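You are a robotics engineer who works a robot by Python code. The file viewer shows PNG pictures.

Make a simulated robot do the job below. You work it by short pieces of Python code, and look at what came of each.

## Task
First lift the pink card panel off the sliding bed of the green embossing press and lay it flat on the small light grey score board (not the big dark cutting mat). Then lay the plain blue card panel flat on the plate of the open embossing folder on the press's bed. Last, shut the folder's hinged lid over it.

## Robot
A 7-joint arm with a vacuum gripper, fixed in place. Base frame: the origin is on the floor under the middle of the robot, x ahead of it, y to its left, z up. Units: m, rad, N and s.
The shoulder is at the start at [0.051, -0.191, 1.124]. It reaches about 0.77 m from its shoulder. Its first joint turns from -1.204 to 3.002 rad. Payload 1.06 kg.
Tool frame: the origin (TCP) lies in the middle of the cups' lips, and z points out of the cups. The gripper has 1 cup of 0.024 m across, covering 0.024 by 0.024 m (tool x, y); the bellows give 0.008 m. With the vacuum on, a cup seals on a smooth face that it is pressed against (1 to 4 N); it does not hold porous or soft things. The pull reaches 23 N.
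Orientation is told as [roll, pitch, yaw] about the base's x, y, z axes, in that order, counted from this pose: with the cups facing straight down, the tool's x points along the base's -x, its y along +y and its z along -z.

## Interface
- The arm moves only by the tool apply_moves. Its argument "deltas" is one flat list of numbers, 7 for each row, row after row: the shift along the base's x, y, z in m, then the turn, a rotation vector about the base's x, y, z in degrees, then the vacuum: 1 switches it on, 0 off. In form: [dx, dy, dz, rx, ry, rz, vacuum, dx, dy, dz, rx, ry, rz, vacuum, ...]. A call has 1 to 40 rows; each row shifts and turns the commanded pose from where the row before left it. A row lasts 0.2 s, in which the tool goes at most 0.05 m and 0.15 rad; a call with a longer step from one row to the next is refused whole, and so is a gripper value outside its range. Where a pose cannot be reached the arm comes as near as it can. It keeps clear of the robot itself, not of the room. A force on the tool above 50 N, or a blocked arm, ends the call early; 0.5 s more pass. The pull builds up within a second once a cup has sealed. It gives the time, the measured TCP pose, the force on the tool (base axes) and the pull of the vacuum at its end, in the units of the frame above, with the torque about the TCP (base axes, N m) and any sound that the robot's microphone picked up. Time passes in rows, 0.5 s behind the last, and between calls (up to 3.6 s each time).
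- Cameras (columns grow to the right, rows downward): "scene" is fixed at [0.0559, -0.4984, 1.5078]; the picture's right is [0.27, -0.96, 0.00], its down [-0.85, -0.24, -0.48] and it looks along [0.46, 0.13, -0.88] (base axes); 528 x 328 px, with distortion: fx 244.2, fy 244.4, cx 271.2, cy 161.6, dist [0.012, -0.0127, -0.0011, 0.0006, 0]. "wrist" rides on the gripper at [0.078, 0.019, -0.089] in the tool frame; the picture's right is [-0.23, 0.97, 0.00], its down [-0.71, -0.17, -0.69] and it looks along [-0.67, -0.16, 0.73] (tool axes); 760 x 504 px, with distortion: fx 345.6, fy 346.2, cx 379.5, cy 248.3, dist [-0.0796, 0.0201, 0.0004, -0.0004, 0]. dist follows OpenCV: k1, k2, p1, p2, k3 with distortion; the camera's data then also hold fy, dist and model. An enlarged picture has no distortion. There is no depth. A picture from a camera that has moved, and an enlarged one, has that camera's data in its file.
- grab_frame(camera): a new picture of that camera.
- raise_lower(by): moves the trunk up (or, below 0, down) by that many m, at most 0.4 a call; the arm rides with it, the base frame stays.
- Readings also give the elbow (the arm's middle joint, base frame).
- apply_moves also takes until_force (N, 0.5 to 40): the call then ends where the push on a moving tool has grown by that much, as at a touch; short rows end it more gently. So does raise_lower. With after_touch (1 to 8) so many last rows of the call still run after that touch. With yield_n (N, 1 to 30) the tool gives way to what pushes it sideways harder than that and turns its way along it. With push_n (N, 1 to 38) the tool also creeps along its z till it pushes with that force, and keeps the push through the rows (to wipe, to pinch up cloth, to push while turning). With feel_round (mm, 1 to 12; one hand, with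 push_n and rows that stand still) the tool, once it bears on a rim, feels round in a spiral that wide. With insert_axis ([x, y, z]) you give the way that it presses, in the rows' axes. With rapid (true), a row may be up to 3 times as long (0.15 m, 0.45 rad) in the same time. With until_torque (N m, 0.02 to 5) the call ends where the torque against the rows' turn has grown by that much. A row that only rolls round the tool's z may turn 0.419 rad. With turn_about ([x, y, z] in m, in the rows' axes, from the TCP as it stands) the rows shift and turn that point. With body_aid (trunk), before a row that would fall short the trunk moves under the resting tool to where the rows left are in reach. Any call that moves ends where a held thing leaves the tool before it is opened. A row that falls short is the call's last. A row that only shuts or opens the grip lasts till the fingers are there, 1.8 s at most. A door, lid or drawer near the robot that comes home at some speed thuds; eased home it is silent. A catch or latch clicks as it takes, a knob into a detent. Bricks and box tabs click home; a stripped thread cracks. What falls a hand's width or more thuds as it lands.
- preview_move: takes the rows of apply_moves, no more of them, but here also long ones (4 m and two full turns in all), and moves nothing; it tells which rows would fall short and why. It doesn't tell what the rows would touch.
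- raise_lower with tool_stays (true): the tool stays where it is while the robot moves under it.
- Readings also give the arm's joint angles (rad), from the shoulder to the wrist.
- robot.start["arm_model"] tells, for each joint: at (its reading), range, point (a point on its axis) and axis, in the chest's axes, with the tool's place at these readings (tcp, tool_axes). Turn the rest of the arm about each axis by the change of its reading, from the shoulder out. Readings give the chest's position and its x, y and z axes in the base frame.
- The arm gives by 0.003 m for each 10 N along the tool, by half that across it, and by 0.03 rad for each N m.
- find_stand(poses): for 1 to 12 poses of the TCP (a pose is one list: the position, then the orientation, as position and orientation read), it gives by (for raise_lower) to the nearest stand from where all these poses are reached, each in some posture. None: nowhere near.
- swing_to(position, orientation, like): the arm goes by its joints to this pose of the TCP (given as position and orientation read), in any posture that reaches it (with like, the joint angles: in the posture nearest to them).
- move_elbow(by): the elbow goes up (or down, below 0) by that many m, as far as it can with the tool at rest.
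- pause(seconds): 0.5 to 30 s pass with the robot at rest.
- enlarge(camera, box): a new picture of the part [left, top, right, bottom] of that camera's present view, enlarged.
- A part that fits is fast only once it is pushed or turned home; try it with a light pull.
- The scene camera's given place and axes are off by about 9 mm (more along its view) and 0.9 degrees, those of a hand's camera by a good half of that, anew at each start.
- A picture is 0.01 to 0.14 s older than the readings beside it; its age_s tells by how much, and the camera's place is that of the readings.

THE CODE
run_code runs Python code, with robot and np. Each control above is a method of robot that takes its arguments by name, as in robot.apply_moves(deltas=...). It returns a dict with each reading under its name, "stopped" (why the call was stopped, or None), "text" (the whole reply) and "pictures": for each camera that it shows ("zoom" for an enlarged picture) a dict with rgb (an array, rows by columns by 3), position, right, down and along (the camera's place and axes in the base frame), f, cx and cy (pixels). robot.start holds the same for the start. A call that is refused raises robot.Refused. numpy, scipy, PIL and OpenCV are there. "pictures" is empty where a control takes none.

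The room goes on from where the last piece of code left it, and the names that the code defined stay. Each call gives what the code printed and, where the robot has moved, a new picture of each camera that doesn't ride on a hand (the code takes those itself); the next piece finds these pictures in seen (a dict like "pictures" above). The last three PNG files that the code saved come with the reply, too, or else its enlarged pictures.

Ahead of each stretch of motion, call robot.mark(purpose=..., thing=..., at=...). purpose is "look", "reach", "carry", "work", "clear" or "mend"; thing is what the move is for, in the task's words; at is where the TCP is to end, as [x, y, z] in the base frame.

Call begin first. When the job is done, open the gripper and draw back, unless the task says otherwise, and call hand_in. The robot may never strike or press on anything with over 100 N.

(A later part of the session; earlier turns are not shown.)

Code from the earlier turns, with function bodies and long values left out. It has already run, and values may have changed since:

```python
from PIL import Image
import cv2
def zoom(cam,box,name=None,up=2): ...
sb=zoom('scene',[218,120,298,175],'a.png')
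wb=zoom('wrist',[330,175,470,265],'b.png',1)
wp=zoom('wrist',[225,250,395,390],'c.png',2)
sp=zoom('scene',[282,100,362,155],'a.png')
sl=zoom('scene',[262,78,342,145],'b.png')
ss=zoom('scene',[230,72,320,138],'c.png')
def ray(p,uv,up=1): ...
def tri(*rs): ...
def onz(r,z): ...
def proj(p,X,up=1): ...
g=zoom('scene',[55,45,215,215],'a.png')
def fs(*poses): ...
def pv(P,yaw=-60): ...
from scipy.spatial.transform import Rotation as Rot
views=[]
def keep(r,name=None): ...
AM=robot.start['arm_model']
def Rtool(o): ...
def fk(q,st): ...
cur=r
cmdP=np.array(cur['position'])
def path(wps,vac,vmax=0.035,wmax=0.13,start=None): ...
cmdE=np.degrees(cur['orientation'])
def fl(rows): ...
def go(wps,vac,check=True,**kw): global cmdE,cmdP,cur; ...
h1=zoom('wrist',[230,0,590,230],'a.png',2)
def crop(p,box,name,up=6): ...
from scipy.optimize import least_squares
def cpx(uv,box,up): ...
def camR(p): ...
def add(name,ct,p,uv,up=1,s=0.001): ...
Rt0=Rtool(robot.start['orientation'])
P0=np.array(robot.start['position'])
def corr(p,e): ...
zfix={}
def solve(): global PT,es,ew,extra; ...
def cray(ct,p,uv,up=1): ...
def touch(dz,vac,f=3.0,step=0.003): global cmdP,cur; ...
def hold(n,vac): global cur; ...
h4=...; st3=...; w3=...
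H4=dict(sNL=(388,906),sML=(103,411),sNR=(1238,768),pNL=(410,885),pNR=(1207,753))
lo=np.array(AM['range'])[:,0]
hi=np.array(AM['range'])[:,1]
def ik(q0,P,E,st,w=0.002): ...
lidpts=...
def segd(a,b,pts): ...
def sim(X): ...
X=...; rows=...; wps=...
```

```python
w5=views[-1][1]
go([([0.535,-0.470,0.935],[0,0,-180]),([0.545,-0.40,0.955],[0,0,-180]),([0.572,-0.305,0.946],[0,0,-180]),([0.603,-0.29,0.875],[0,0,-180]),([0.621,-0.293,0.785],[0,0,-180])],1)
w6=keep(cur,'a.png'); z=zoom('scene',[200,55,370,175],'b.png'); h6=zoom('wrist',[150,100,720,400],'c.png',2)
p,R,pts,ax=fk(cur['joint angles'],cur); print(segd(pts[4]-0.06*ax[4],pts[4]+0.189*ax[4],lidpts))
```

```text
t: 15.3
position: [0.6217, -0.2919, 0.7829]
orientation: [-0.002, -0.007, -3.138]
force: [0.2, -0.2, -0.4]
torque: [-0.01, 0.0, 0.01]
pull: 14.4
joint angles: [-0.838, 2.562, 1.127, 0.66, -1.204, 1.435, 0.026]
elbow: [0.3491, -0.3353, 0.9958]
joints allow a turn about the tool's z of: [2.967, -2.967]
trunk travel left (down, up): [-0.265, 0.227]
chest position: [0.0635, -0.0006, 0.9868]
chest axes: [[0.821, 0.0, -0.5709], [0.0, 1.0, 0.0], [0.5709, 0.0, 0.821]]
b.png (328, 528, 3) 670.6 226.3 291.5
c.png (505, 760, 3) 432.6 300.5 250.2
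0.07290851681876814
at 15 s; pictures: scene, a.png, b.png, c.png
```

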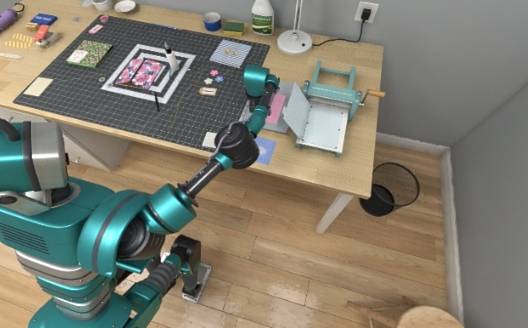

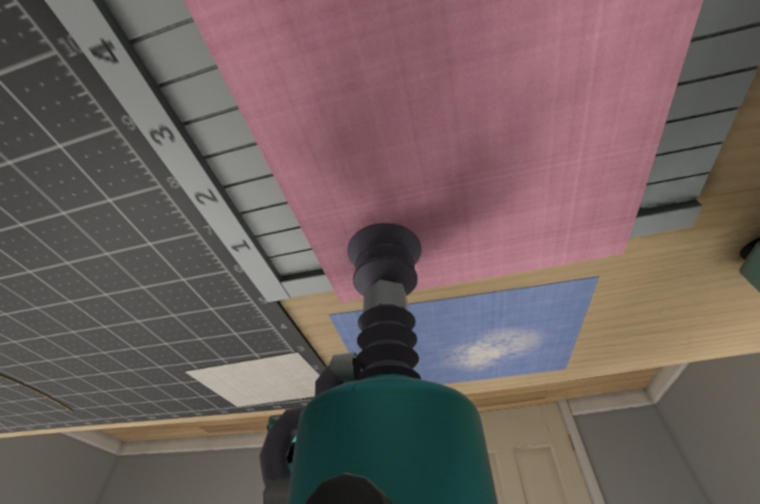

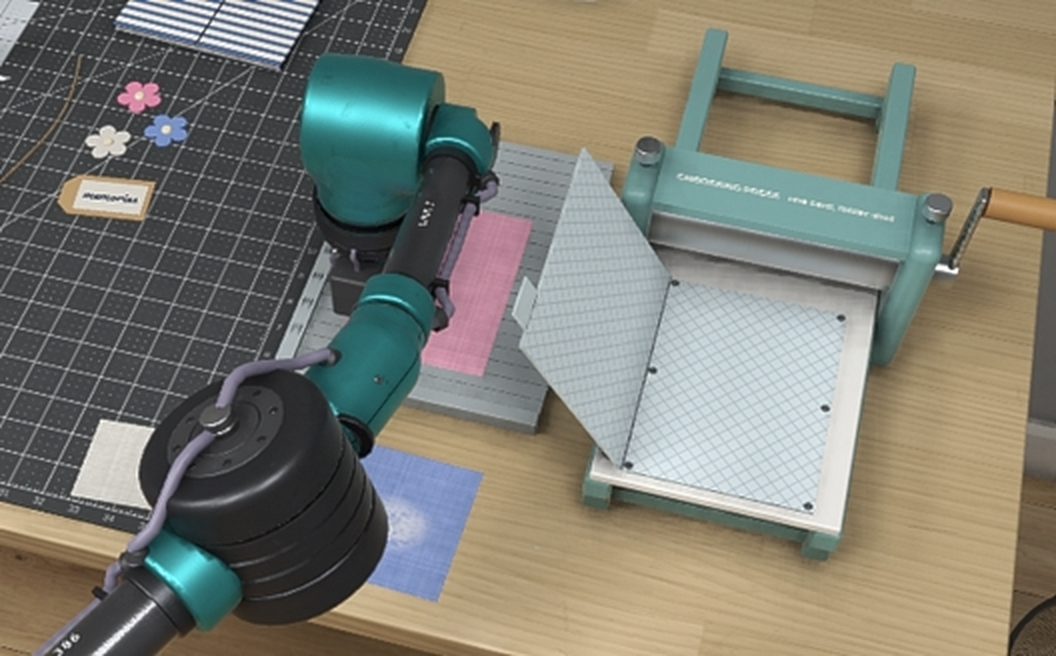

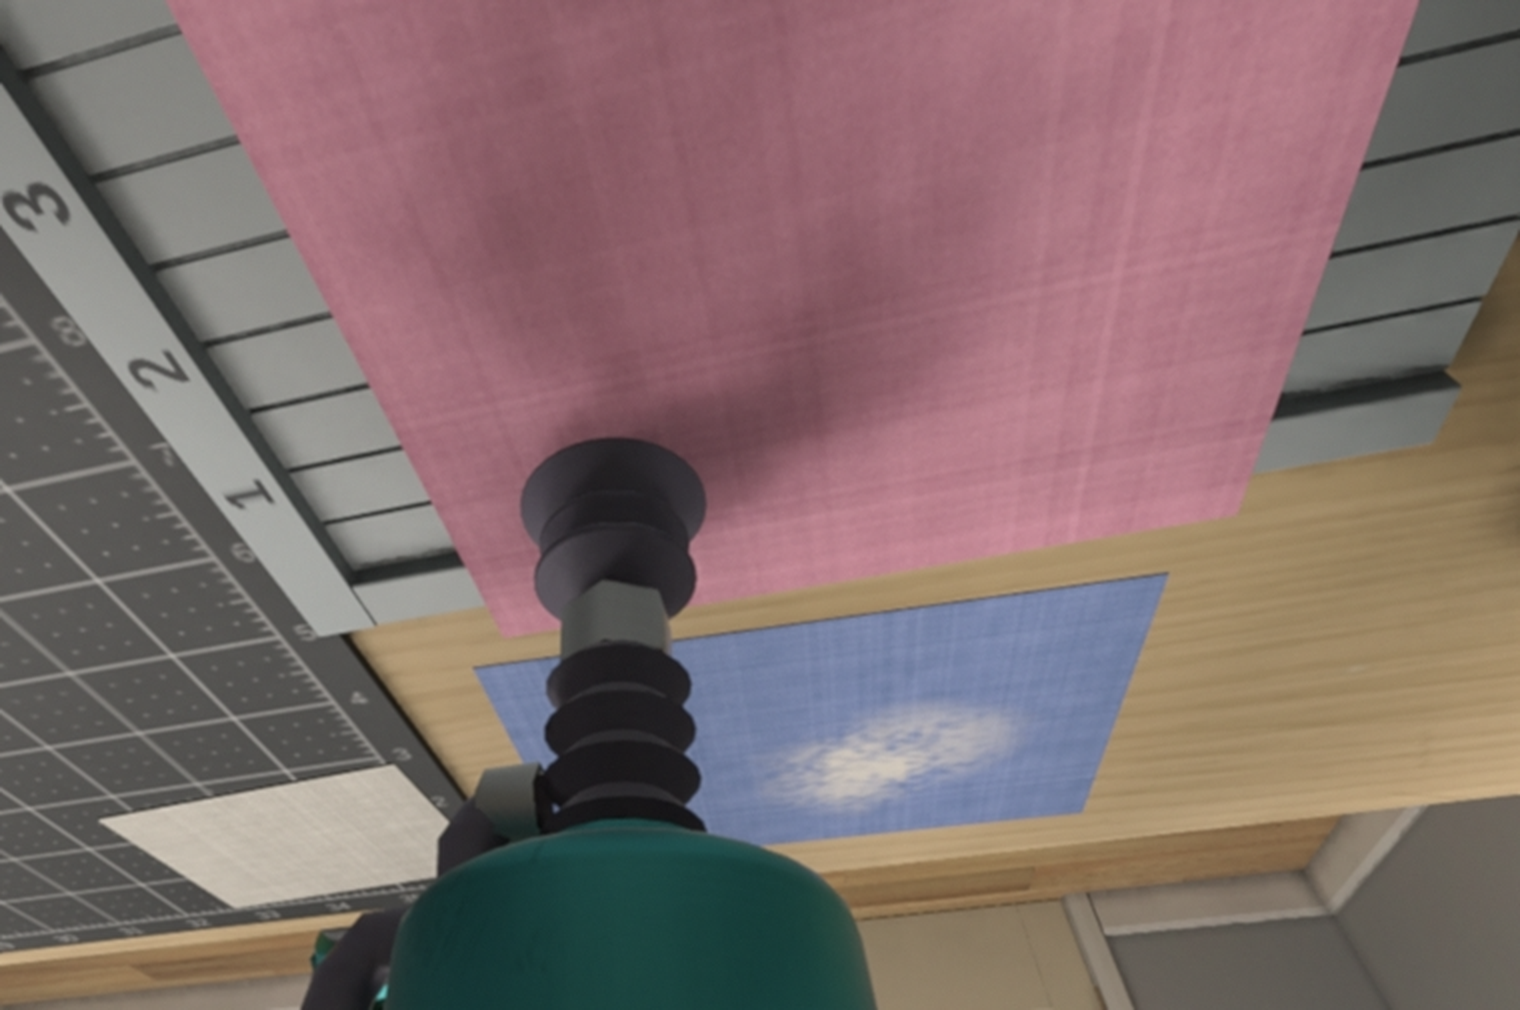

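```python
for k,uv in dict(bFL=(473,668),bFR=(1168,573),bNR=(1083,812),wFL=(100,820),wFR=(395,765),wNL=(233,908)).items(): add(k,'w',h6,uv,2,0.002)
add('feL','w',h6,(353,586),2,0.002); add('feL','s',ss,(197,483),2,0.002)
add('feR','w',h6,(1462,385),2,0.002); add('feR','s',ss,(648,582),2,0.002)
add('lidN','w',w5,(167,331),1,0.003); add('tabN','w',w5,(110,341),1,0.004)
solve()
for uv in [(502,637),(1238,514)]: print('pink near edge',onz(cray('w',h6,uv,2),cur['position'][2]+0.0003))
print(robot.preview_move(deltas=[0.002,-0.001,-0.014,0,0,0,1,0,0,-0.016,0,0,0,1])['text'])
```

```text
cost 79.00351831154065 300 ew [-0.0034 -0.005   0.0023 -0.0045  0.0044  0.0126] [0.0001 0.0004 0.0007 0.0011 0.0005 0.0015] es [ 0.0044 -0.0017 -0.0202 -0.0009  0.0037  0.0005] extra [0.8108 0.7507 0.0125 0.0002 0.0205] [0.0006 0.0007 0.0001 0.0006 0.0002]
bFL [ 0.5495 -0.2423  0.7507] [0.0006 0.0004 0.0007]
bFR [ 0.5447 -0.3905  0.7506] [0.0008 0.0005 0.0007]
bNL [ 0.444  -0.2394  0.7507] [0.0007 0.0005 0.0007]
bNR [ 0.4389 -0.3875  0.7508] [0.0005 0.0003 0.0007]
boFL [ 0.8427 -0.2249  0.7643] [0.0059 0.0013 0.0035]
feL [ 0.5943 -0.2355  0.762 ] [0.0014 0.001  0.0015]
feR [ 0.5959 -0.4165  0.7623] [0.0012 0.0012 0.0013]
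lidN [ 0.5331 -0.4136  0.9106] [0.0008 0.0007 0.0007]
pFL [ 0.6889 -0.4916  0.8109] [0.0013 0.0008 0.0007]
pFR [ 0.6904 -0.5962  0.8108] [0.0013 0.0009 0.0007]
pNL [ 0.5409 -0.4919  0.8109] [0.0005 0.0002 0.0006]
pNR [ 0.5415 -0.5975  0.8109] [0.0005 0.0003 0.0006]
sFL [ 0.6934 -0.4865  0.8108] [0.0013 0.0008 0.0007]
sFR [ 0.694  -0.6013  0.8108] [0.0013 0.0009 0.0007]
sML [ 0.6152 -0.4869  0.8108] [0.0005 0.0003 0.0006]
sMR [ 0.616  -0.6015  0.8108] [0.0007 0.0006 0.0006]
sNL [ 0.5366 -0.4872  0.8108] [0.0005 0.0002 0.0006]
sNR [ 0.5374 -0.6023  0.8108] [0.0005 0.0004 0.0006]
stFR [ 1.0195 -0.1382  0.7662] [0.0184 0.0029 0.0076]
stNR [ 0.8751 -0.1273  0.7603] [0.0067 0.0019 0.0038]
tabN [ 0.546  -0.4051  0.9217] [0.001  0.0013 0.0009]
wFL [ 0.5128 -0.1207  0.7542] [0.0008 0.0007 0.0008]
wFR [ 0.5196 -0.2109  0.7542] [0.0007 0.0005 0.0007]
wNL [ 0.4491 -0.1251  0.7541] [0.0009 0.0006 0.0008]
wNR [ 0.4556 -0.2162  0.7537] [0.0011 0.0007 0.0011]
pink near edge [ 0.5989 -0.2675  0.7832]
pink near edge [ 0.5999 -0.3742  0.7832]
every row is in reach
at 15 s; pictures: scene
```

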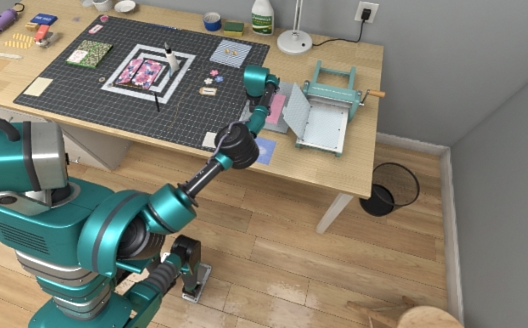

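```python
rows=[[0.0012,-0.0005,-0.005,0,0,0,1]]*3+[[0,0,-0.003,0,0,0,1]]*5
t=robot.preview_move(deltas=fl(rows))['text']; print(t)
if 'every row' in t:
    robot.mark(purpose='carry',thing='pink card panel',at=[0.6246,-0.2945,0.759])
    cur=robot.apply_moves(deltas=fl(rows),until_force=2.5); print(cur['text'])
    cmdP=np.array([cmdP[0]+0.0036,cmdP[1]-0.0015,cur['position'][2]])
    keep(cur,'a.png'); z=zoom('scene',[200,55,370,175],'b.png')
```

```text
every row is in reach
t: 17.5
position: [0.6235, -0.2962, 0.7587]
orientation: [0.0, -0.007, -3.138]
force: [0.7, -0.1, 0.7]
torque: [-0.04, 0.01, -0.02]
pull: 14.3
joint angles: [-0.993, 2.567, 1.473, 0.595, -1.489, 1.491, 0.014]
elbow: [0.35, -0.3335, 0.9604]
joints allow a turn about the tool's z of: [2.967, -2.967]
trunk travel left (down, up): [-0.265, 0.227]
chest position: [0.0635, -0.0006, 0.9869]
chest axes: [[0.821, 0.0, -0.5709], [0.0, 1.0, 0.0], [0.5709, 0.0, 0.821]]
stopped in row 8: the force on the tool changed by as much as was asked; the commanded pose now lies on the row's line, as far along as the tool got
b.png (328, 528, 3) 670.6 226.3 291.5
at 17 s; pictures: scene, a.png, b.png
```

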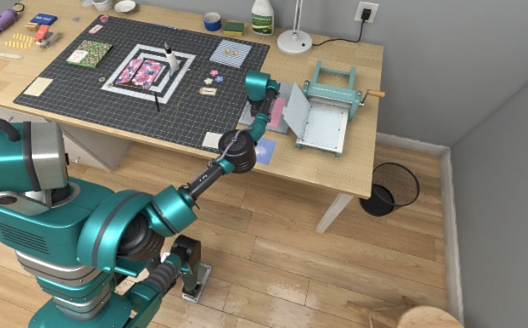

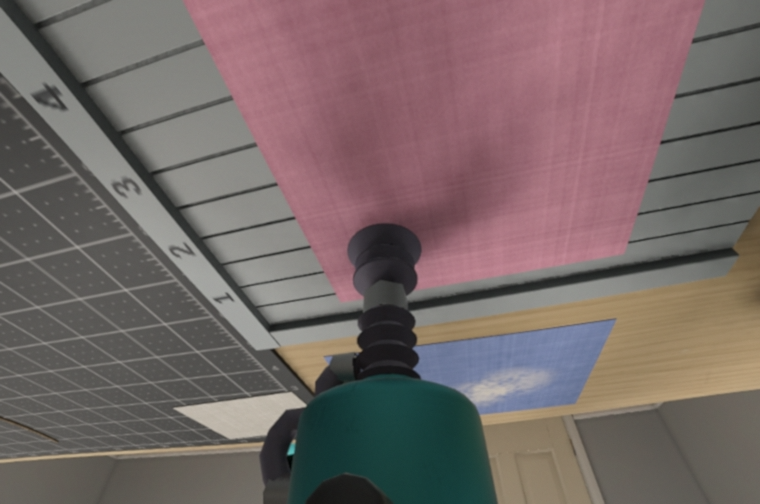

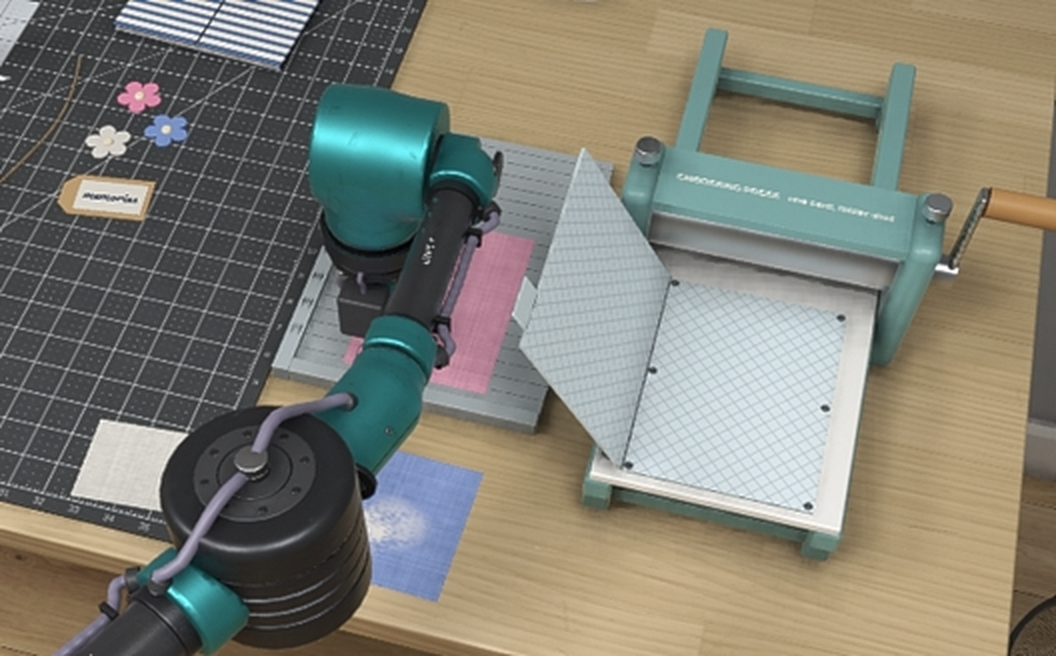

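```python
for uv in [(377,543),(315,555),(365,592),(335,505)]:
    X=onz(cray('s',g,uv,2),1.225); print(X, Rt0.T@(X-P0))
u=(PT['bFR']-PT['bFL']+PT['bNR']-PT['bNL']); u[2]=0; u/=np.linalg.norm(u); v=np.array([u[1],-u[0],0])
print(u,v,np.degrees(np.arctan2(u[1],u[0])))
G=PT['bFL']+0.0215*u+0.0245*v; print(G)
wps=[([0.617,-0.292,0.78],[0,0,-184]),([0.565,-0.262,0.795],[0,0,-230]),([G[0]+0.002,G[1],0.775],[0,0,-268]),([G[0],G[1],0.76],[0,0,-272.2])]
rows,X=path(wps,0); print(robot.preview_move(deltas=fl(rows)+[0,0,-0.015,0,0,0,1])['text']); sim(X)
lidsurf=np.array([[x,-0.483+0.578*s,0.811+0.816*s] for x in np.linspace(0.53,0.695,12) for s in np.linspace(0,0.136,12)])
for x in X:
    c=x[:3]+Rtool(np.radians(x[3:]))@np.array([0.09,0.02,-0.10]); print(round(np.linalg.norm(lidsurf-c,axis=1).min(),3),end=' ')
```

```text
[ 0.1088 -0.2467  1.225 ] [ 0.0864  0.0285 -0.0991]
[ 0.0992 -0.229   1.225 ] [ 0.096   0.0462 -0.0991]
[ 0.0923 -0.2535  1.225 ] [ 0.1029  0.0217 -0.0991]
[ 0.1174 -0.2239  1.225 ] [ 0.0779  0.0513 -0.0991]
[-0.0333 -0.9994  0.    ] [-0.9994  0.0333  0.    ] -91.9110714407728
[ 0.5243 -0.263   0.7507]
every row is in reach
[ 0.6246 -0.2945  0.7587] [   0.    0. -180.] [-1.    2.56  1.47  0.61 -1.49  1.48  0.03] err 0.0000 elb [ 0.348 -0.333  0.964] fore-lid 0.056 tool-lid 0.119
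[ 0.6192 -0.2928  0.7761] [   0.    0. -183.] [-0.96  2.53  1.47  0.68 -1.49  1.51  0.11] err 0.0000 elb [ 0.344 -0.341  0.973] fore-lid 0.064 tool-lid 0.120
[ 0.611  -0.2892  0.7833] [   0.    0. -188.] [-0.94  2.5   1.47  0.76 -1.5   1.52  0.25] err 0.0000 elb [ 0.338 -0.351  0.978] fore-lid 0.069 tool-lid 0.122
[ 0.6018 -0.2834  0.7877] [   0.    0. -195.] [-0.93  2.46  1.47  0.85 -1.5   1.53  0.43] err 0.0000 elb [ 0.332 -0.359  0.981] fore-lid 0.073 tool-lid 0.125
[ 0.5933 -0.2769  0.7909] [   0.    0. -203.] [-0.92  2.44  1.47  0.92 -1.5   1.53  0.61] err 0.0000 elb [ 0.328 -0.366  0.983] fore-lid 0.078 tool-lid 0.129
[ 0.5852 -0.2707  0.793 ] [   0.    0. -210.] [-0.91  2.41  1.47  0.99 -1.5   1.53  0.79] err 0.0000 elb [ 0.324 -0.371  0.985] fore-lid 0.083 tool-lid 0.134
[ 0.5774 -0.2656  0.7943] [   0.    0. -218.] [-0.91  2.39  1.46  1.05 -1.5   1.53  0.96] err 0.0000 elb [ 0.32  -0.376  0.986] fore-lid 0.087 tool-lid 0.139
[ 0.5696 -0.2625  0.7949] [   0.    0. -226.] [-0.9   2.37  1.46  1.1  -1.5   1.53  1.13] err 0.0000 elb [ 0.316 -0.381  0.987] fore-lid 0.090 tool-lid 0.142
[ 0.5616 -0.262   0.7949] [   0.    0. -233.] [-0.9   2.35  1.46  1.15 -1.5   1.53  1.28] err 0.0000 elb [ 0.311 -0.387  0.987] fore-lid 0.091 tool-lid 0.143
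[ 0.5531 -0.2622  0.7936] [   0.    0. -241.] [-0.9   2.32  1.46  1.2  -1.51  1.53  1.44] err 0.0000 elb [ 0.306 -0.394  0.987] fore-lid 0.091 tool-lid 0.142
[ 0.5445 -0.2625  0.7909] [   0.    0. -248.] [-0.9   2.29  1.45  1.25 -1.51  1.52  1.59] err 0.0000 elb [ 0.3   -0.399  0.986] fore-lid 0.090 tool-lid 0.142
[ 0.5365 -0.2627  0.7865] [   0.    0. -255.] [-0.9   2.27  1.45  1.3  -1.51  1.51  1.74] err 0.0000 elb [ 0.295 -0.405  0.985] fore-lid 0.089 tool-lid 0.142
[ 0.5299 -0.263   0.7804] [   0.    0. -263.] [-0.91  2.25  1.44  1.33 -1.52  1.49  1.89] err 0.0000 elb [ 0.291 -0.409  0.983] fore-lid 0.088 tool-lid 0.142
[ 0.5258 -0.263   0.7733] [   0.    0. -269.] [-0.92  2.24  1.44  1.35 -1.52  1.48  2.  ] err 0.0000 elb [ 0.289 -0.411  0.98 ] fore-lid 0.085 tool-lid 0.143
[ 0.5243 -0.263   0.76  ] [   0.    0. -272.] [-0.94  2.24  1.43  1.36 -1.53  1.45  2.06] err 0.0000 elb [ 0.289 -0.411  0.975] fore-lid 0.081 tool-lid 0.143
0.112 0.1 0.091 0.085 0.081 0.077 0.073 0.069 0.065 0.061 0.06 0.061 0.065 0.073 0.084
at 17 s; pictures: scene
```

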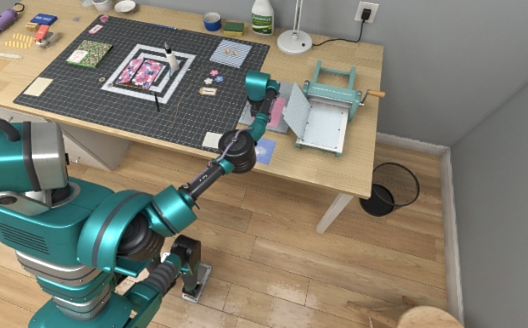

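```python
robot.mark(purpose='clear',thing='pink card panel',at=[0.622,-0.294,0.775])
cur=robot.apply_moves(deltas=fl([[0,0,0,0,0,0,0]]*3+[[0,0,0.005,0,0,0,0],[-0.002,0,0.011,0,0,0,0]])); print(cur['text'])
cmdP=cmdP+np.array([-0.002,0,0.016])
keep(cur,'c.png')
if cur['pull']<1:
    robot.mark(purpose='reach',thing='plain blue card panel',at=[float(G[0]),float(G[1]),0.75])
    go([([0.565,-0.262,0.795],[0,0,-228]),([G[0]+0.002,G[1],0.775],[0,0,-268]),([G[0],G[1],0.76],[0,0,-272.2])],0)
    if np.linalg.norm(np.array(cur['position'])[:2]-G[:2])<0.003:
        touch(0.018,1,3.0)
    st7=cur; w7=keep(cur,'a.png'); h7=zoom('wrist',[150,0,730,340],'b.png',2)
```

```text
t: 19.1
position: [0.6233, -0.2953, 0.7758]
orientation: [0.0, -0.007, -3.138]
force: [0.1, -0.1, 0.3]
torque: [0.02, -0.01, -0.03]
pull: 0.0
joint angles: [-0.958, 2.546, 1.464, 0.635, -1.484, 1.518, 0.035]
elbow: [0.3451, -0.3356, 0.9697]
joints allow a turn about the tool's z of: [2.967, -2.967]
trunk travel left (down, up): [-0.265, 0.227]
chest position: [0.0635, -0.0006, 0.987]
chest axes: [[0.821, 0.0, -0.5709], [0.0, 1.0, 0.0], [0.5709, 0.0, 0.821]]
t: 22.3
position: [0.5243, -0.264, 0.7596]
orientation: [-0.002, 0.001, 1.533]
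force: [0.9, 0.1, -0.3]
torque: [-0.01, 0.0, -0.01]
pull: 0.0
joint angles: [-0.864, 2.238, 1.307, 1.37, -1.475, 1.398, 2.058]
elbow: [0.2902, -0.4115, 0.9884]
joints allow a turn about the tool's z of: [0.873, -5.061]
trunk travel left (down, up): [-0.265, 0.227]
chest position: [0.0635, -0.0013, 0.9846]
chest axes: [[0.8207, 0.0, -0.5714], [0.0, 1.0, -0.0001], [0.5714, 0.0, 0.8207]]
t: 23.9
position: [0.5235, -0.2633, 0.7501]
orientation: [-0.002, 0.0, 1.533]
force: [0.0, 0.4, 0.1]
torque: [0.02, -0.03, 0.01]
pull: 14.0
joint angles: [-0.876, 2.244, 1.293, 1.361, -1.473, 1.374, 2.056]
elbow: [0.2887, -0.4082, 0.9833]
joints allow a turn about the tool's z of: [0.873, -5.061]
trunk travel left (down, up): [-0.264, 0.228]
chest position: [0.0636, -0.0014, 0.9846]
chest axes: [[0.8206, 0.0, -0.5714], [0.0, 1.0, 0.0], [0.5714, 0.0, 0.8206]]
stopped in row 6: the force on the tool changed by as much as was asked; the commanded pose now lies on the row's line, as far along as the tool got
stopped: stopped in row 6: the force on the tool changed by as much as was asked; the commanded pose now lies on the row's line, as far along as the tool got
b.png (505, 760, 3) 419.7 297.0 338.8
at 24 s; pictures: scene, c.png, a.png, b.png
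```

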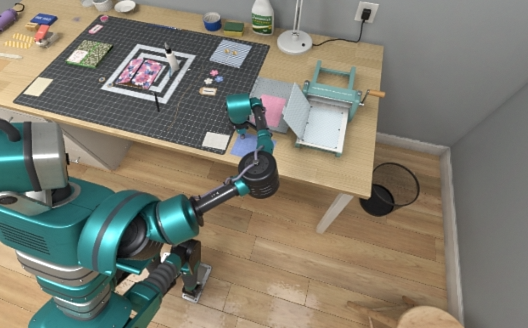

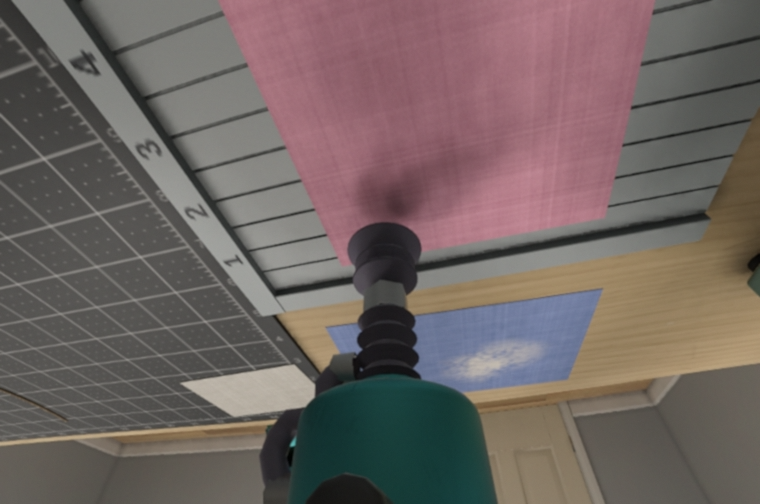

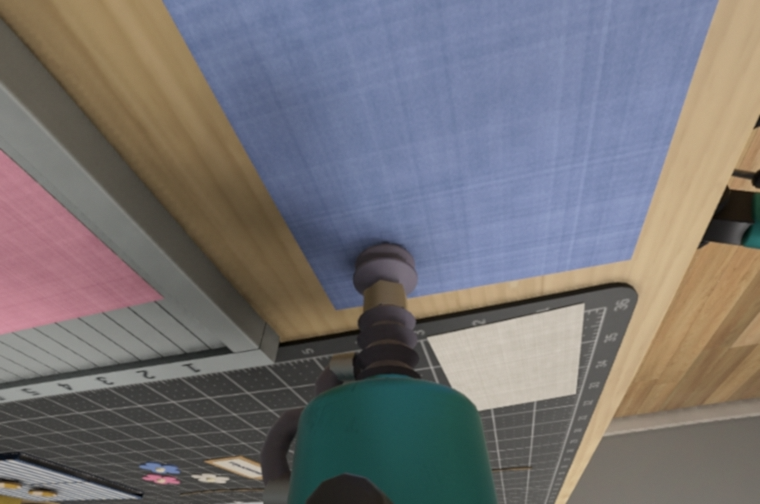

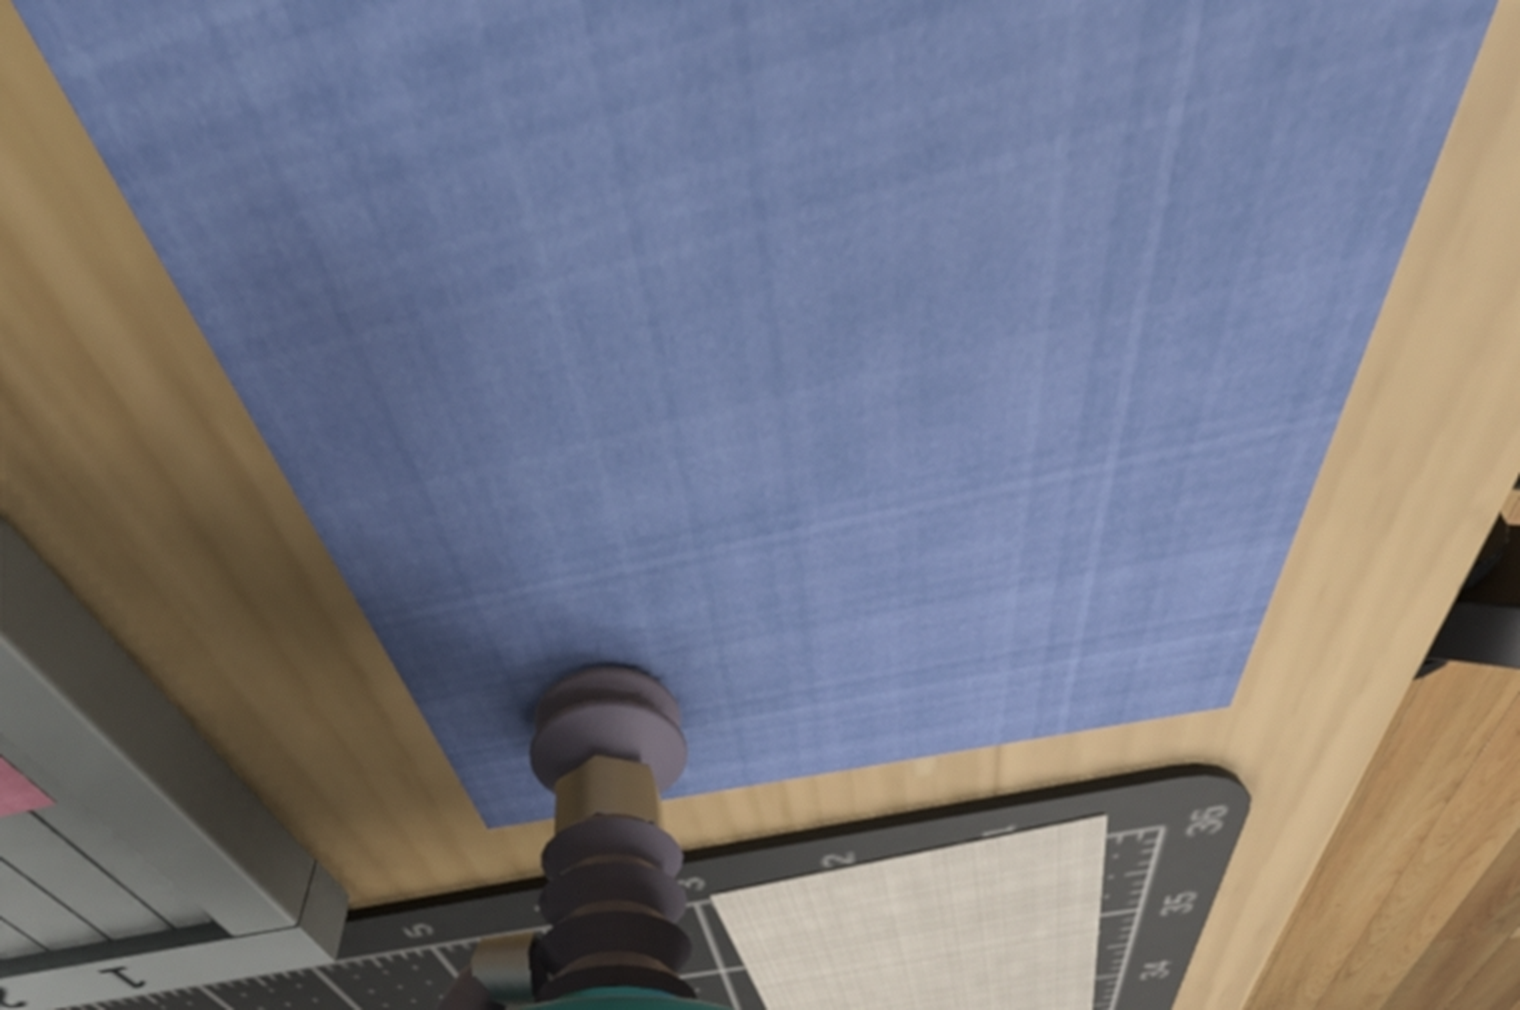

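```python
def edges(p,col):
    im=cv2.GaussianBlur(p['rgb'].astype(np.float32),(0,0),0.8)
    s=(im[...,2]-im[...,0]) if col=='b' else (im[...,0]-im[...,1])
    return s
def cardfit(p,st,pts,wid=0.1055):
    Rt=Rtool(st['orientation']); Pt=np.array(st['position'])
    rs=[]
    for uv in pts:
        o,d=cray('w',p,uv,2); rs.append((Rt.T@(o-Pt),Rt.T@d))
    def f(x):
        R=Rot.from_rotvec(x[3:6]).as_matrix()
        M=[[0,0,0],[0,wid,0],[x[6],0,0],[x[7],wid,0]]
        return np.concatenate([np.cross(x[:3]+R@m-o,d) for m,(o,d) in zip(M,rs)])
    s=least_squares(f,[-0.02,-0.024,0,0,0,0,0.09,0.07]); print('corner',s.x[:3],'rot deg',np.degrees(s.x[3:6]),s.cost); return s.x
xp=cardfit(h4,st3,[(410,885),(1207,753),(0,116),(1479,0)])
xb=cardfit(h7,st7,[(488,828),(1230,706),(17,0),(1497,0)])
z=zoom('scene',[215,85,315,175],'a.png')
w=robot.grab_frame(camera='wrist')['pictures']['wrist']; Image.fromarray(w['rgb']).save('b.png')
```

```text
corner [-0.0212 -0.0239 -0.0006] rot deg [-0.1085  0.0024 -0.0753] 1.0850344593437577e-18
corner [-0.0189 -0.024  -0.005 ] rot deg [-0.102  -0.2283 -0.3853] 7.652013166480001e-30
a.png (328, 528, 3) 893.6 286.5 279.3
at 24 s; pictures: a.png, b.png
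```

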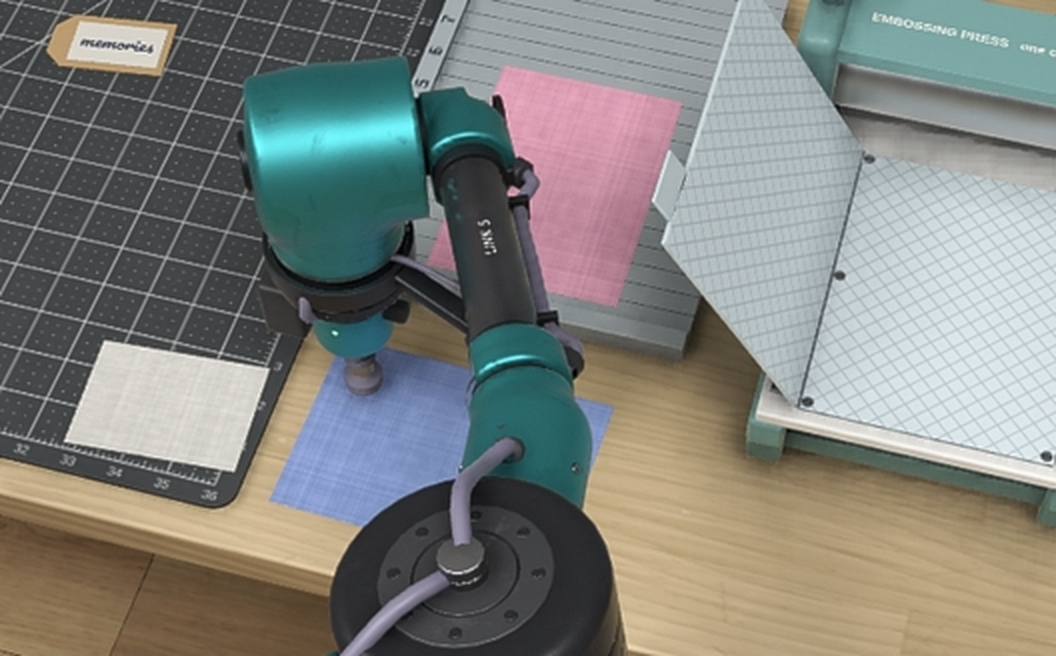

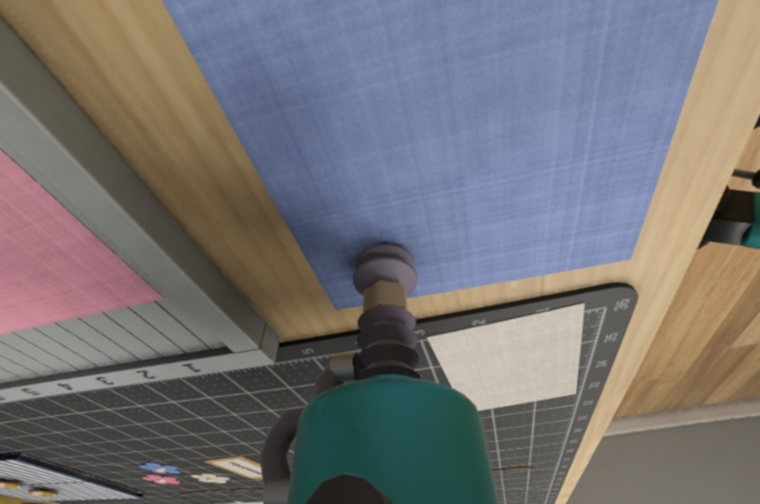

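```python
lidsurf=np.array([[x,-0.483+0.578*s,0.811+0.816*s] for x in np.linspace(0.53,0.697,24) for s in np.linspace(0,0.136,20)])
card=np.array([[a,b,-0.005] for a in np.linspace(-0.019,0.13,16) for b in np.linspace(-0.024,0.0815,12)])
from scipy.spatial import cKDTree
T=cKDTree(lidsurf)
wps=[([0.518,-0.260,0.785],[0,0,-271]),([0.492,-0.255,0.87],[0,0,-250]),([0.487,-0.295,0.945],[0,0,-225]),([0.51,-0.40,0.957],[0,0,-198]),([0.535,-0.485,0.925],[0,0,-183]),([0.553,-0.514,0.87],[0,0,-180.3]),([0.5595,-0.516,0.825],[0,0,-180.3])]
rows,X=path(wps,1); print(len(rows),robot.preview_move(deltas=fl(rows)+[0,0,-0.022,0,0,0,1])['text'])
for x in X:
    R=Rtool(np.radians(x[3:])); print(x[:3],round(x[5]),'card %.3f'%T.query(x[:3]+card@R.T)[0].min(),'cam %.3f'%T.query(x[:3]+R@np.array([0.09,0.024,-0.10]))[0])
```

```text
20 every row is in reach
[ 0.5243 -0.263   0.7501] -272 card 0.105 cam 0.091
[ 0.522  -0.2617  0.7644] -272 card 0.098 cam 0.085
[ 0.5172 -0.2597  0.7885] -271 card 0.086 cam 0.075
[ 0.508  -0.2576  0.8174] -266 card 0.072 cam 0.068
[ 0.498  -0.2558  0.8448] -258 card 0.059 cam 0.070
[ 0.492  -0.255   0.8698] -250 card 0.046 cam 0.080
[ 0.4899 -0.259   0.8944] -243 card 0.027 cam 0.093
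[ 0.4882 -0.2695  0.9187] -237 card 0.007 cam 0.108
[ 0.4872 -0.2837  0.9376] -230 card 0.021 cam 0.121
[ 0.4872 -0.2993  0.9463] -223 card 0.029 cam 0.127
[ 0.4905 -0.3211  0.9509] -216 card 0.034 cam 0.129
[ 0.4968 -0.3486  0.9544] -209 card 0.037 cam 0.133
[ 0.5044 -0.3782  0.9565] -203 card 0.040 cam 0.138
[ 0.5117 -0.4067  0.9567] -197 card 0.040 cam 0.144
[ 0.5196 -0.4377  0.9498] -191 card 0.035 cam 0.147
[ 0.5284 -0.4676  0.9367] -185 card 0.044 cam 0.149
[ 0.5372 -0.4896  0.9205] -183 card 0.052 cam 0.150
[ 0.5468 -0.5069  0.8944] -181 card 0.051 cam 0.146
[ 0.5541 -0.5144  0.8643] -180 card 0.040 cam 0.134
[ 0.558  -0.5158  0.8396] -180 card 0.027 cam 0.121
[ 0.5595 -0.516   0.825 ] -180 card 0.019 cam 0.113
at 24 s; pictures: scene
```

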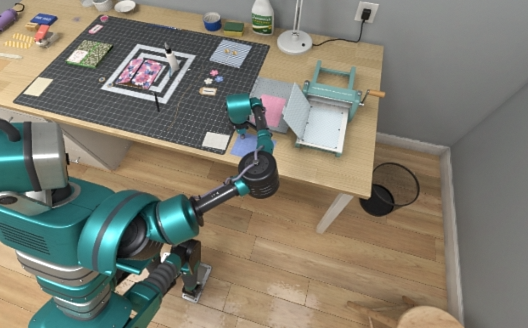

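```python
wps=[([0.52,-0.260,0.785],[0,0,-270]),([0.497,-0.242,0.87],[0,0,-245]),([0.49,-0.255,0.94],[0,0,-222]),([0.512,-0.39,0.957],[0,0,-196]),([0.535,-0.485,0.925],[0,0,-183]),([0.553,-0.514,0.87],[0,0,-180.3]),([0.5595,-0.516,0.825],[0,0,-180.3])]
rows,X=path(wps,1)
Xf=np.vstack([np.linspace(a,b,4,endpoint=False) for a,b in zip(X[:-1],X[1:])])
cl=np.array([T.query(x[:3]+card@Rtool(np.radians(x[3:])).T)[0].min() for x in Xf]); print(np.round(cl,3))
if cl[:-8].min()>0.025:
    robot.mark(purpose='carry',thing='plain blue card panel',at=[0.56,-0.516,0.81])
    go(wps,1)
    st8=cur; w8=keep(cur,'a.png'); h8=zoom('wrist',[150,0,730,340],'b.png',2); z=zoom('scene',[215,70,385,175],'c.png')
```

```text
[0.105 0.103 0.101 0.099 0.097 0.094 0.092 0.089 0.086 0.083 0.081 0.079
 0.076 0.074 0.072 0.07  0.068 0.065 0.063 0.06  0.057 0.053 0.049 0.045
 0.041 0.036 0.031 0.025 0.021 0.018 0.015 0.015 0.018 0.019 0.02  0.023
 0.026 0.027 0.029 0.03  0.032 0.033 0.034 0.035 0.036 0.037 0.038 0.039
 0.039 0.039 0.04  0.04  0.04  0.038 0.037 0.035 0.034 0.033 0.033 0.036
 0.04  0.043 0.046 0.048 0.051 0.051 0.051 0.052 0.052 0.049 0.046 0.044
 0.041 0.037 0.034 0.03  0.027 0.025 0.023 0.021]
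at 24 s; pictures: none, as the robot has not moved
```

```python
wps=[([0.52,-0.258,0.785],[0,0,-270]),([0.492,-0.228,0.87],[0,0,-245]),([0.482,-0.232,0.94],[0,0,-222]),([0.512,-0.39,0.957],[0,0,-196]),([0.535,-0.485,0.925],[0,0,-183]),([0.553,-0.514,0.87],[0,0,-180.3]),([0.5595,-0.516,0.825],[0,0,-180.3])]
rows,X=path(wps,1)
Xf=np.vstack([np.linspace(a,b,4,endpoint=False) for a,b in zip(X[:-1],X[1:])])
cl=np.array([T.query(x[:3]+card@Rtool(np.radians(x[3:])).T)[0].min() for x in Xf]); print(cl[:-8].min())
if cl[:-8].min()>0.025:
    robot.mark(purpose='carry',thing='plain blue card panel',at=[0.56,-0.516,0.81])
    go(wps,1)
    st8=cur; w8=keep(cur,'a.png'); h8=zoom('wrist',[150,0,730,340],'b.png',2); z=zoom('scene',[215,70,385,175],'c.png')
```

```text
0.03156336931268036
t: 28.4
position: [0.5588, -0.516, 0.8254]
orientation: [-0.005, 0.002, 3.132]
force: [-0.4, 0.0, -0.5]
torque: [-0.01, -0.02, 0.0]
pull: 14.0
joint angles: [-0.84, 2.344, 1.223, 0.218, -1.295, 1.6, -0.581]
elbow: [0.3078, -0.3882, 0.9915]
joints allow a turn about the tool's z of: [3.491, -2.443]
trunk travel left (down, up): [-0.264, 0.228]
chest position: [0.0635, -0.0014, 0.9849]
chest axes: [[0.8208, 0.0, -0.5712], [0.0, 1.0, 0.0], [0.5712, 0.0, 0.8208]]
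b.png (505, 760, 3) 419.7 297.0 338.8
c.png (328, 528, 3) 760.0 174.7 285.3
at 28 s; pictures: scene, a.png, b.png, c.png
```

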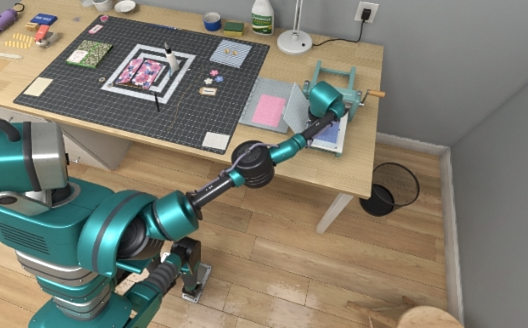

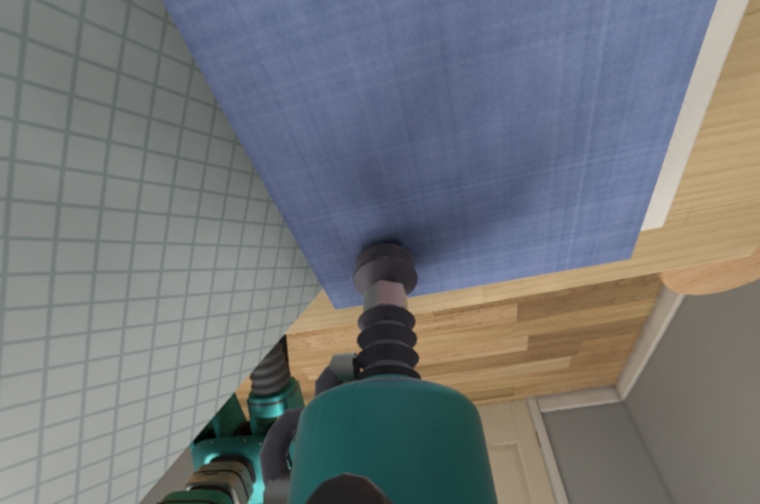

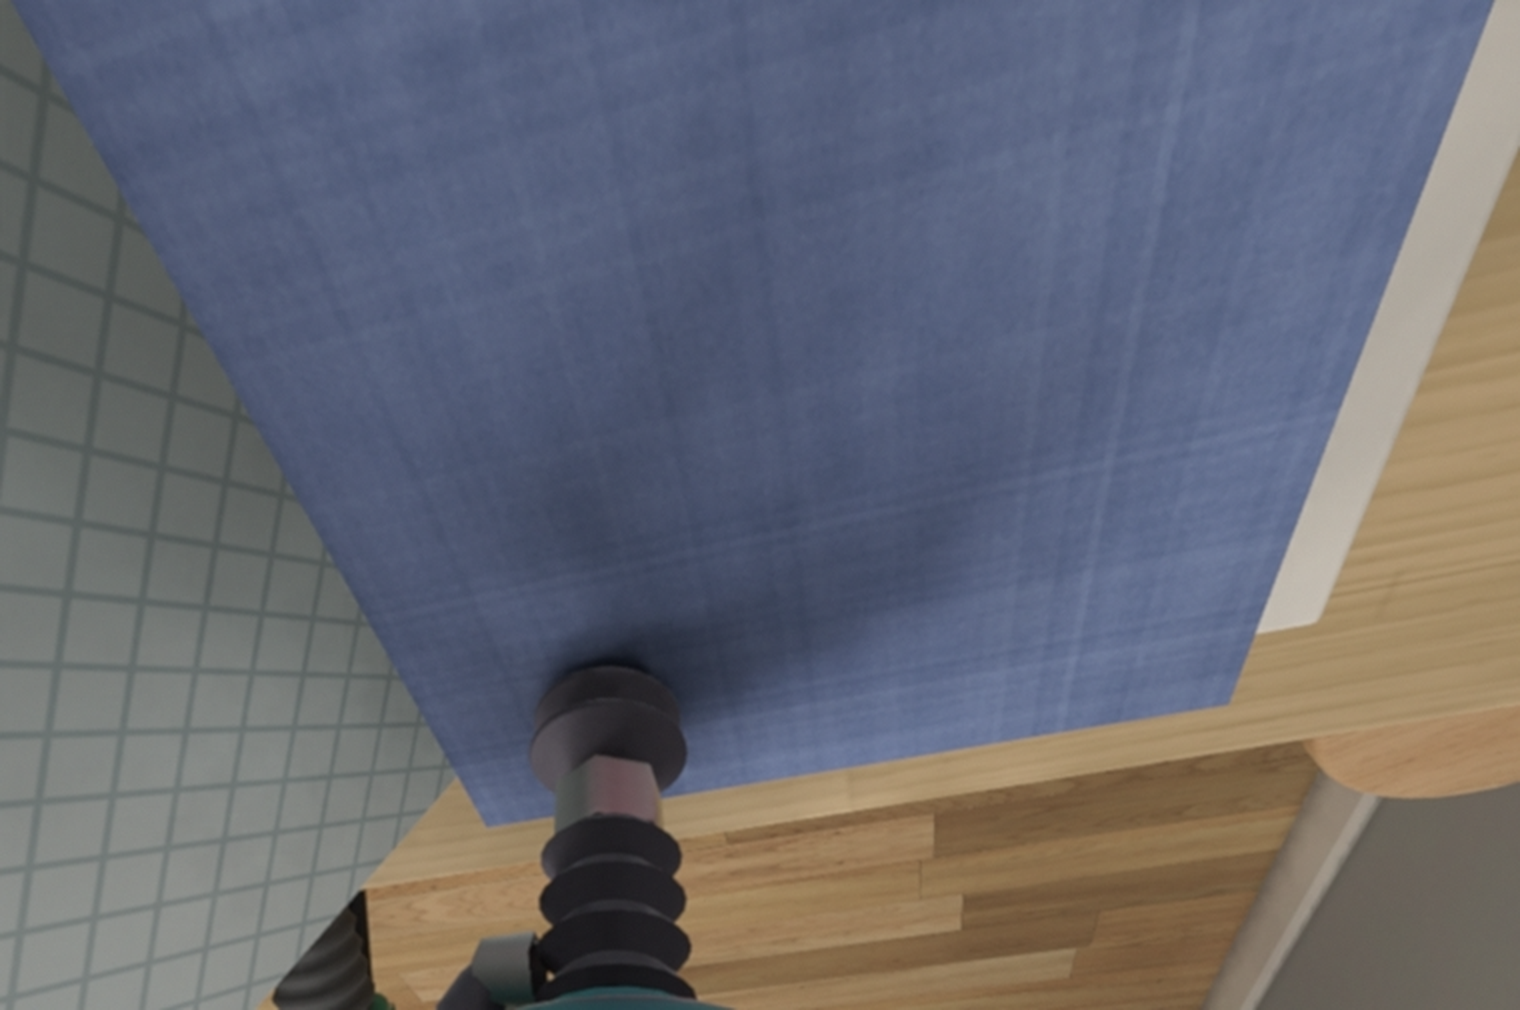

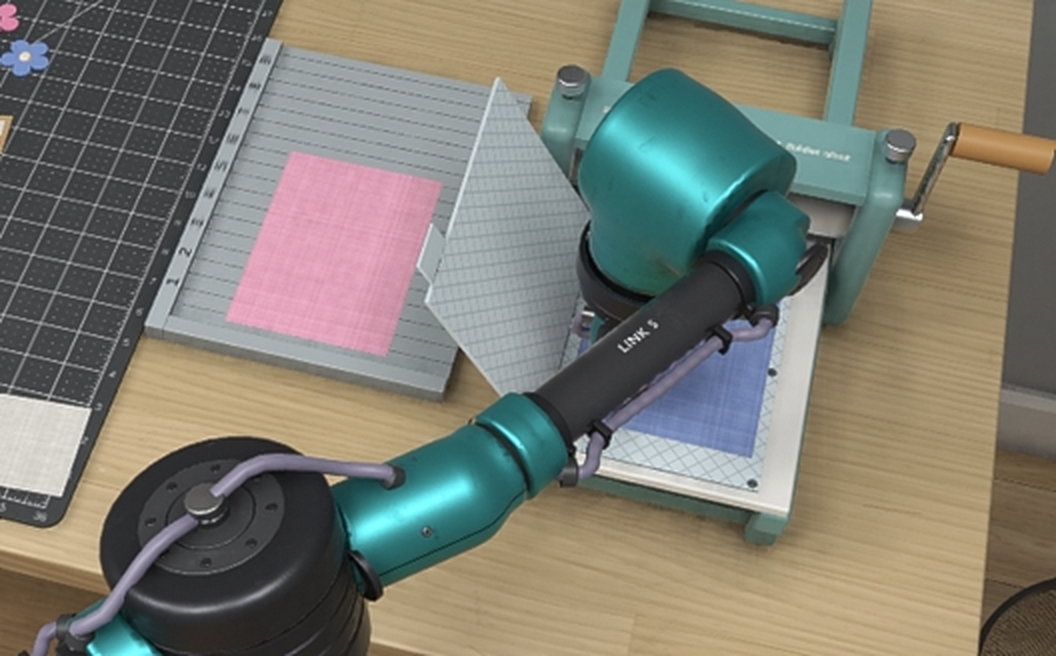

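```python
rows=[[0.0005,0,-0.004,0,0,0.2,1]]*2+[[0,0,-0.002,0,0,0,1]]*9
t=robot.preview_move(deltas=fl(rows))['text']; print(t)
if 'every row' in t:
    robot.mark(purpose='carry',thing='plain blue card panel',at=[0.56,-0.516,0.807])
    cur=robot.apply_moves(deltas=fl(rows),until_force=2.5); print(cur['text'])
    cmdP=np.array([cmdP[0]+0.001,cmdP[1],cur['position'][2]]); cmdE=cmdE+[0,0,0.4]
    st9=cur; w9=keep(cur,'a.png'); h9=zoom('wrist',[150,0,760,340],'b.png',2); z=zoom('scene',[270,85,370,165],'c.png')
```

```text
every row is in reach
t: 30.3
position: [0.5602, -0.5174, 0.8103]
orientation: [-0.006, 0.0, -3.139]
force: [1.3, -1.4, 0.2]
torque: [0.02, 0.07, 0.0]
pull: 14.1
joint angles: [-0.883, 2.363, 1.223, 0.176, -1.271, 1.578, -0.613]
elbow: [0.3125, -0.3827, 0.9849]
joints allow a turn about the tool's z of: [3.665, -2.269]
trunk travel left (down, up): [-0.265, 0.228]
chest position: [0.0636, -0.0015, 0.9849]
chest axes: [[0.8207, 0.0, -0.5713], [0.0, 1.0, 0.0001], [0.5713, -0.0001, 0.8207]]
stopped in row 7: the force on the tool changed by as much as was asked; the commanded pose now lies on the row's line, as far along as the tool got
b.png (505, 760, 3) 398.8 282.3 321.9
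c.png (328, 528, 3) 1004.5 63.6 314.0
at 30 s; pictures: scene, a.png, b.png, c.png
```

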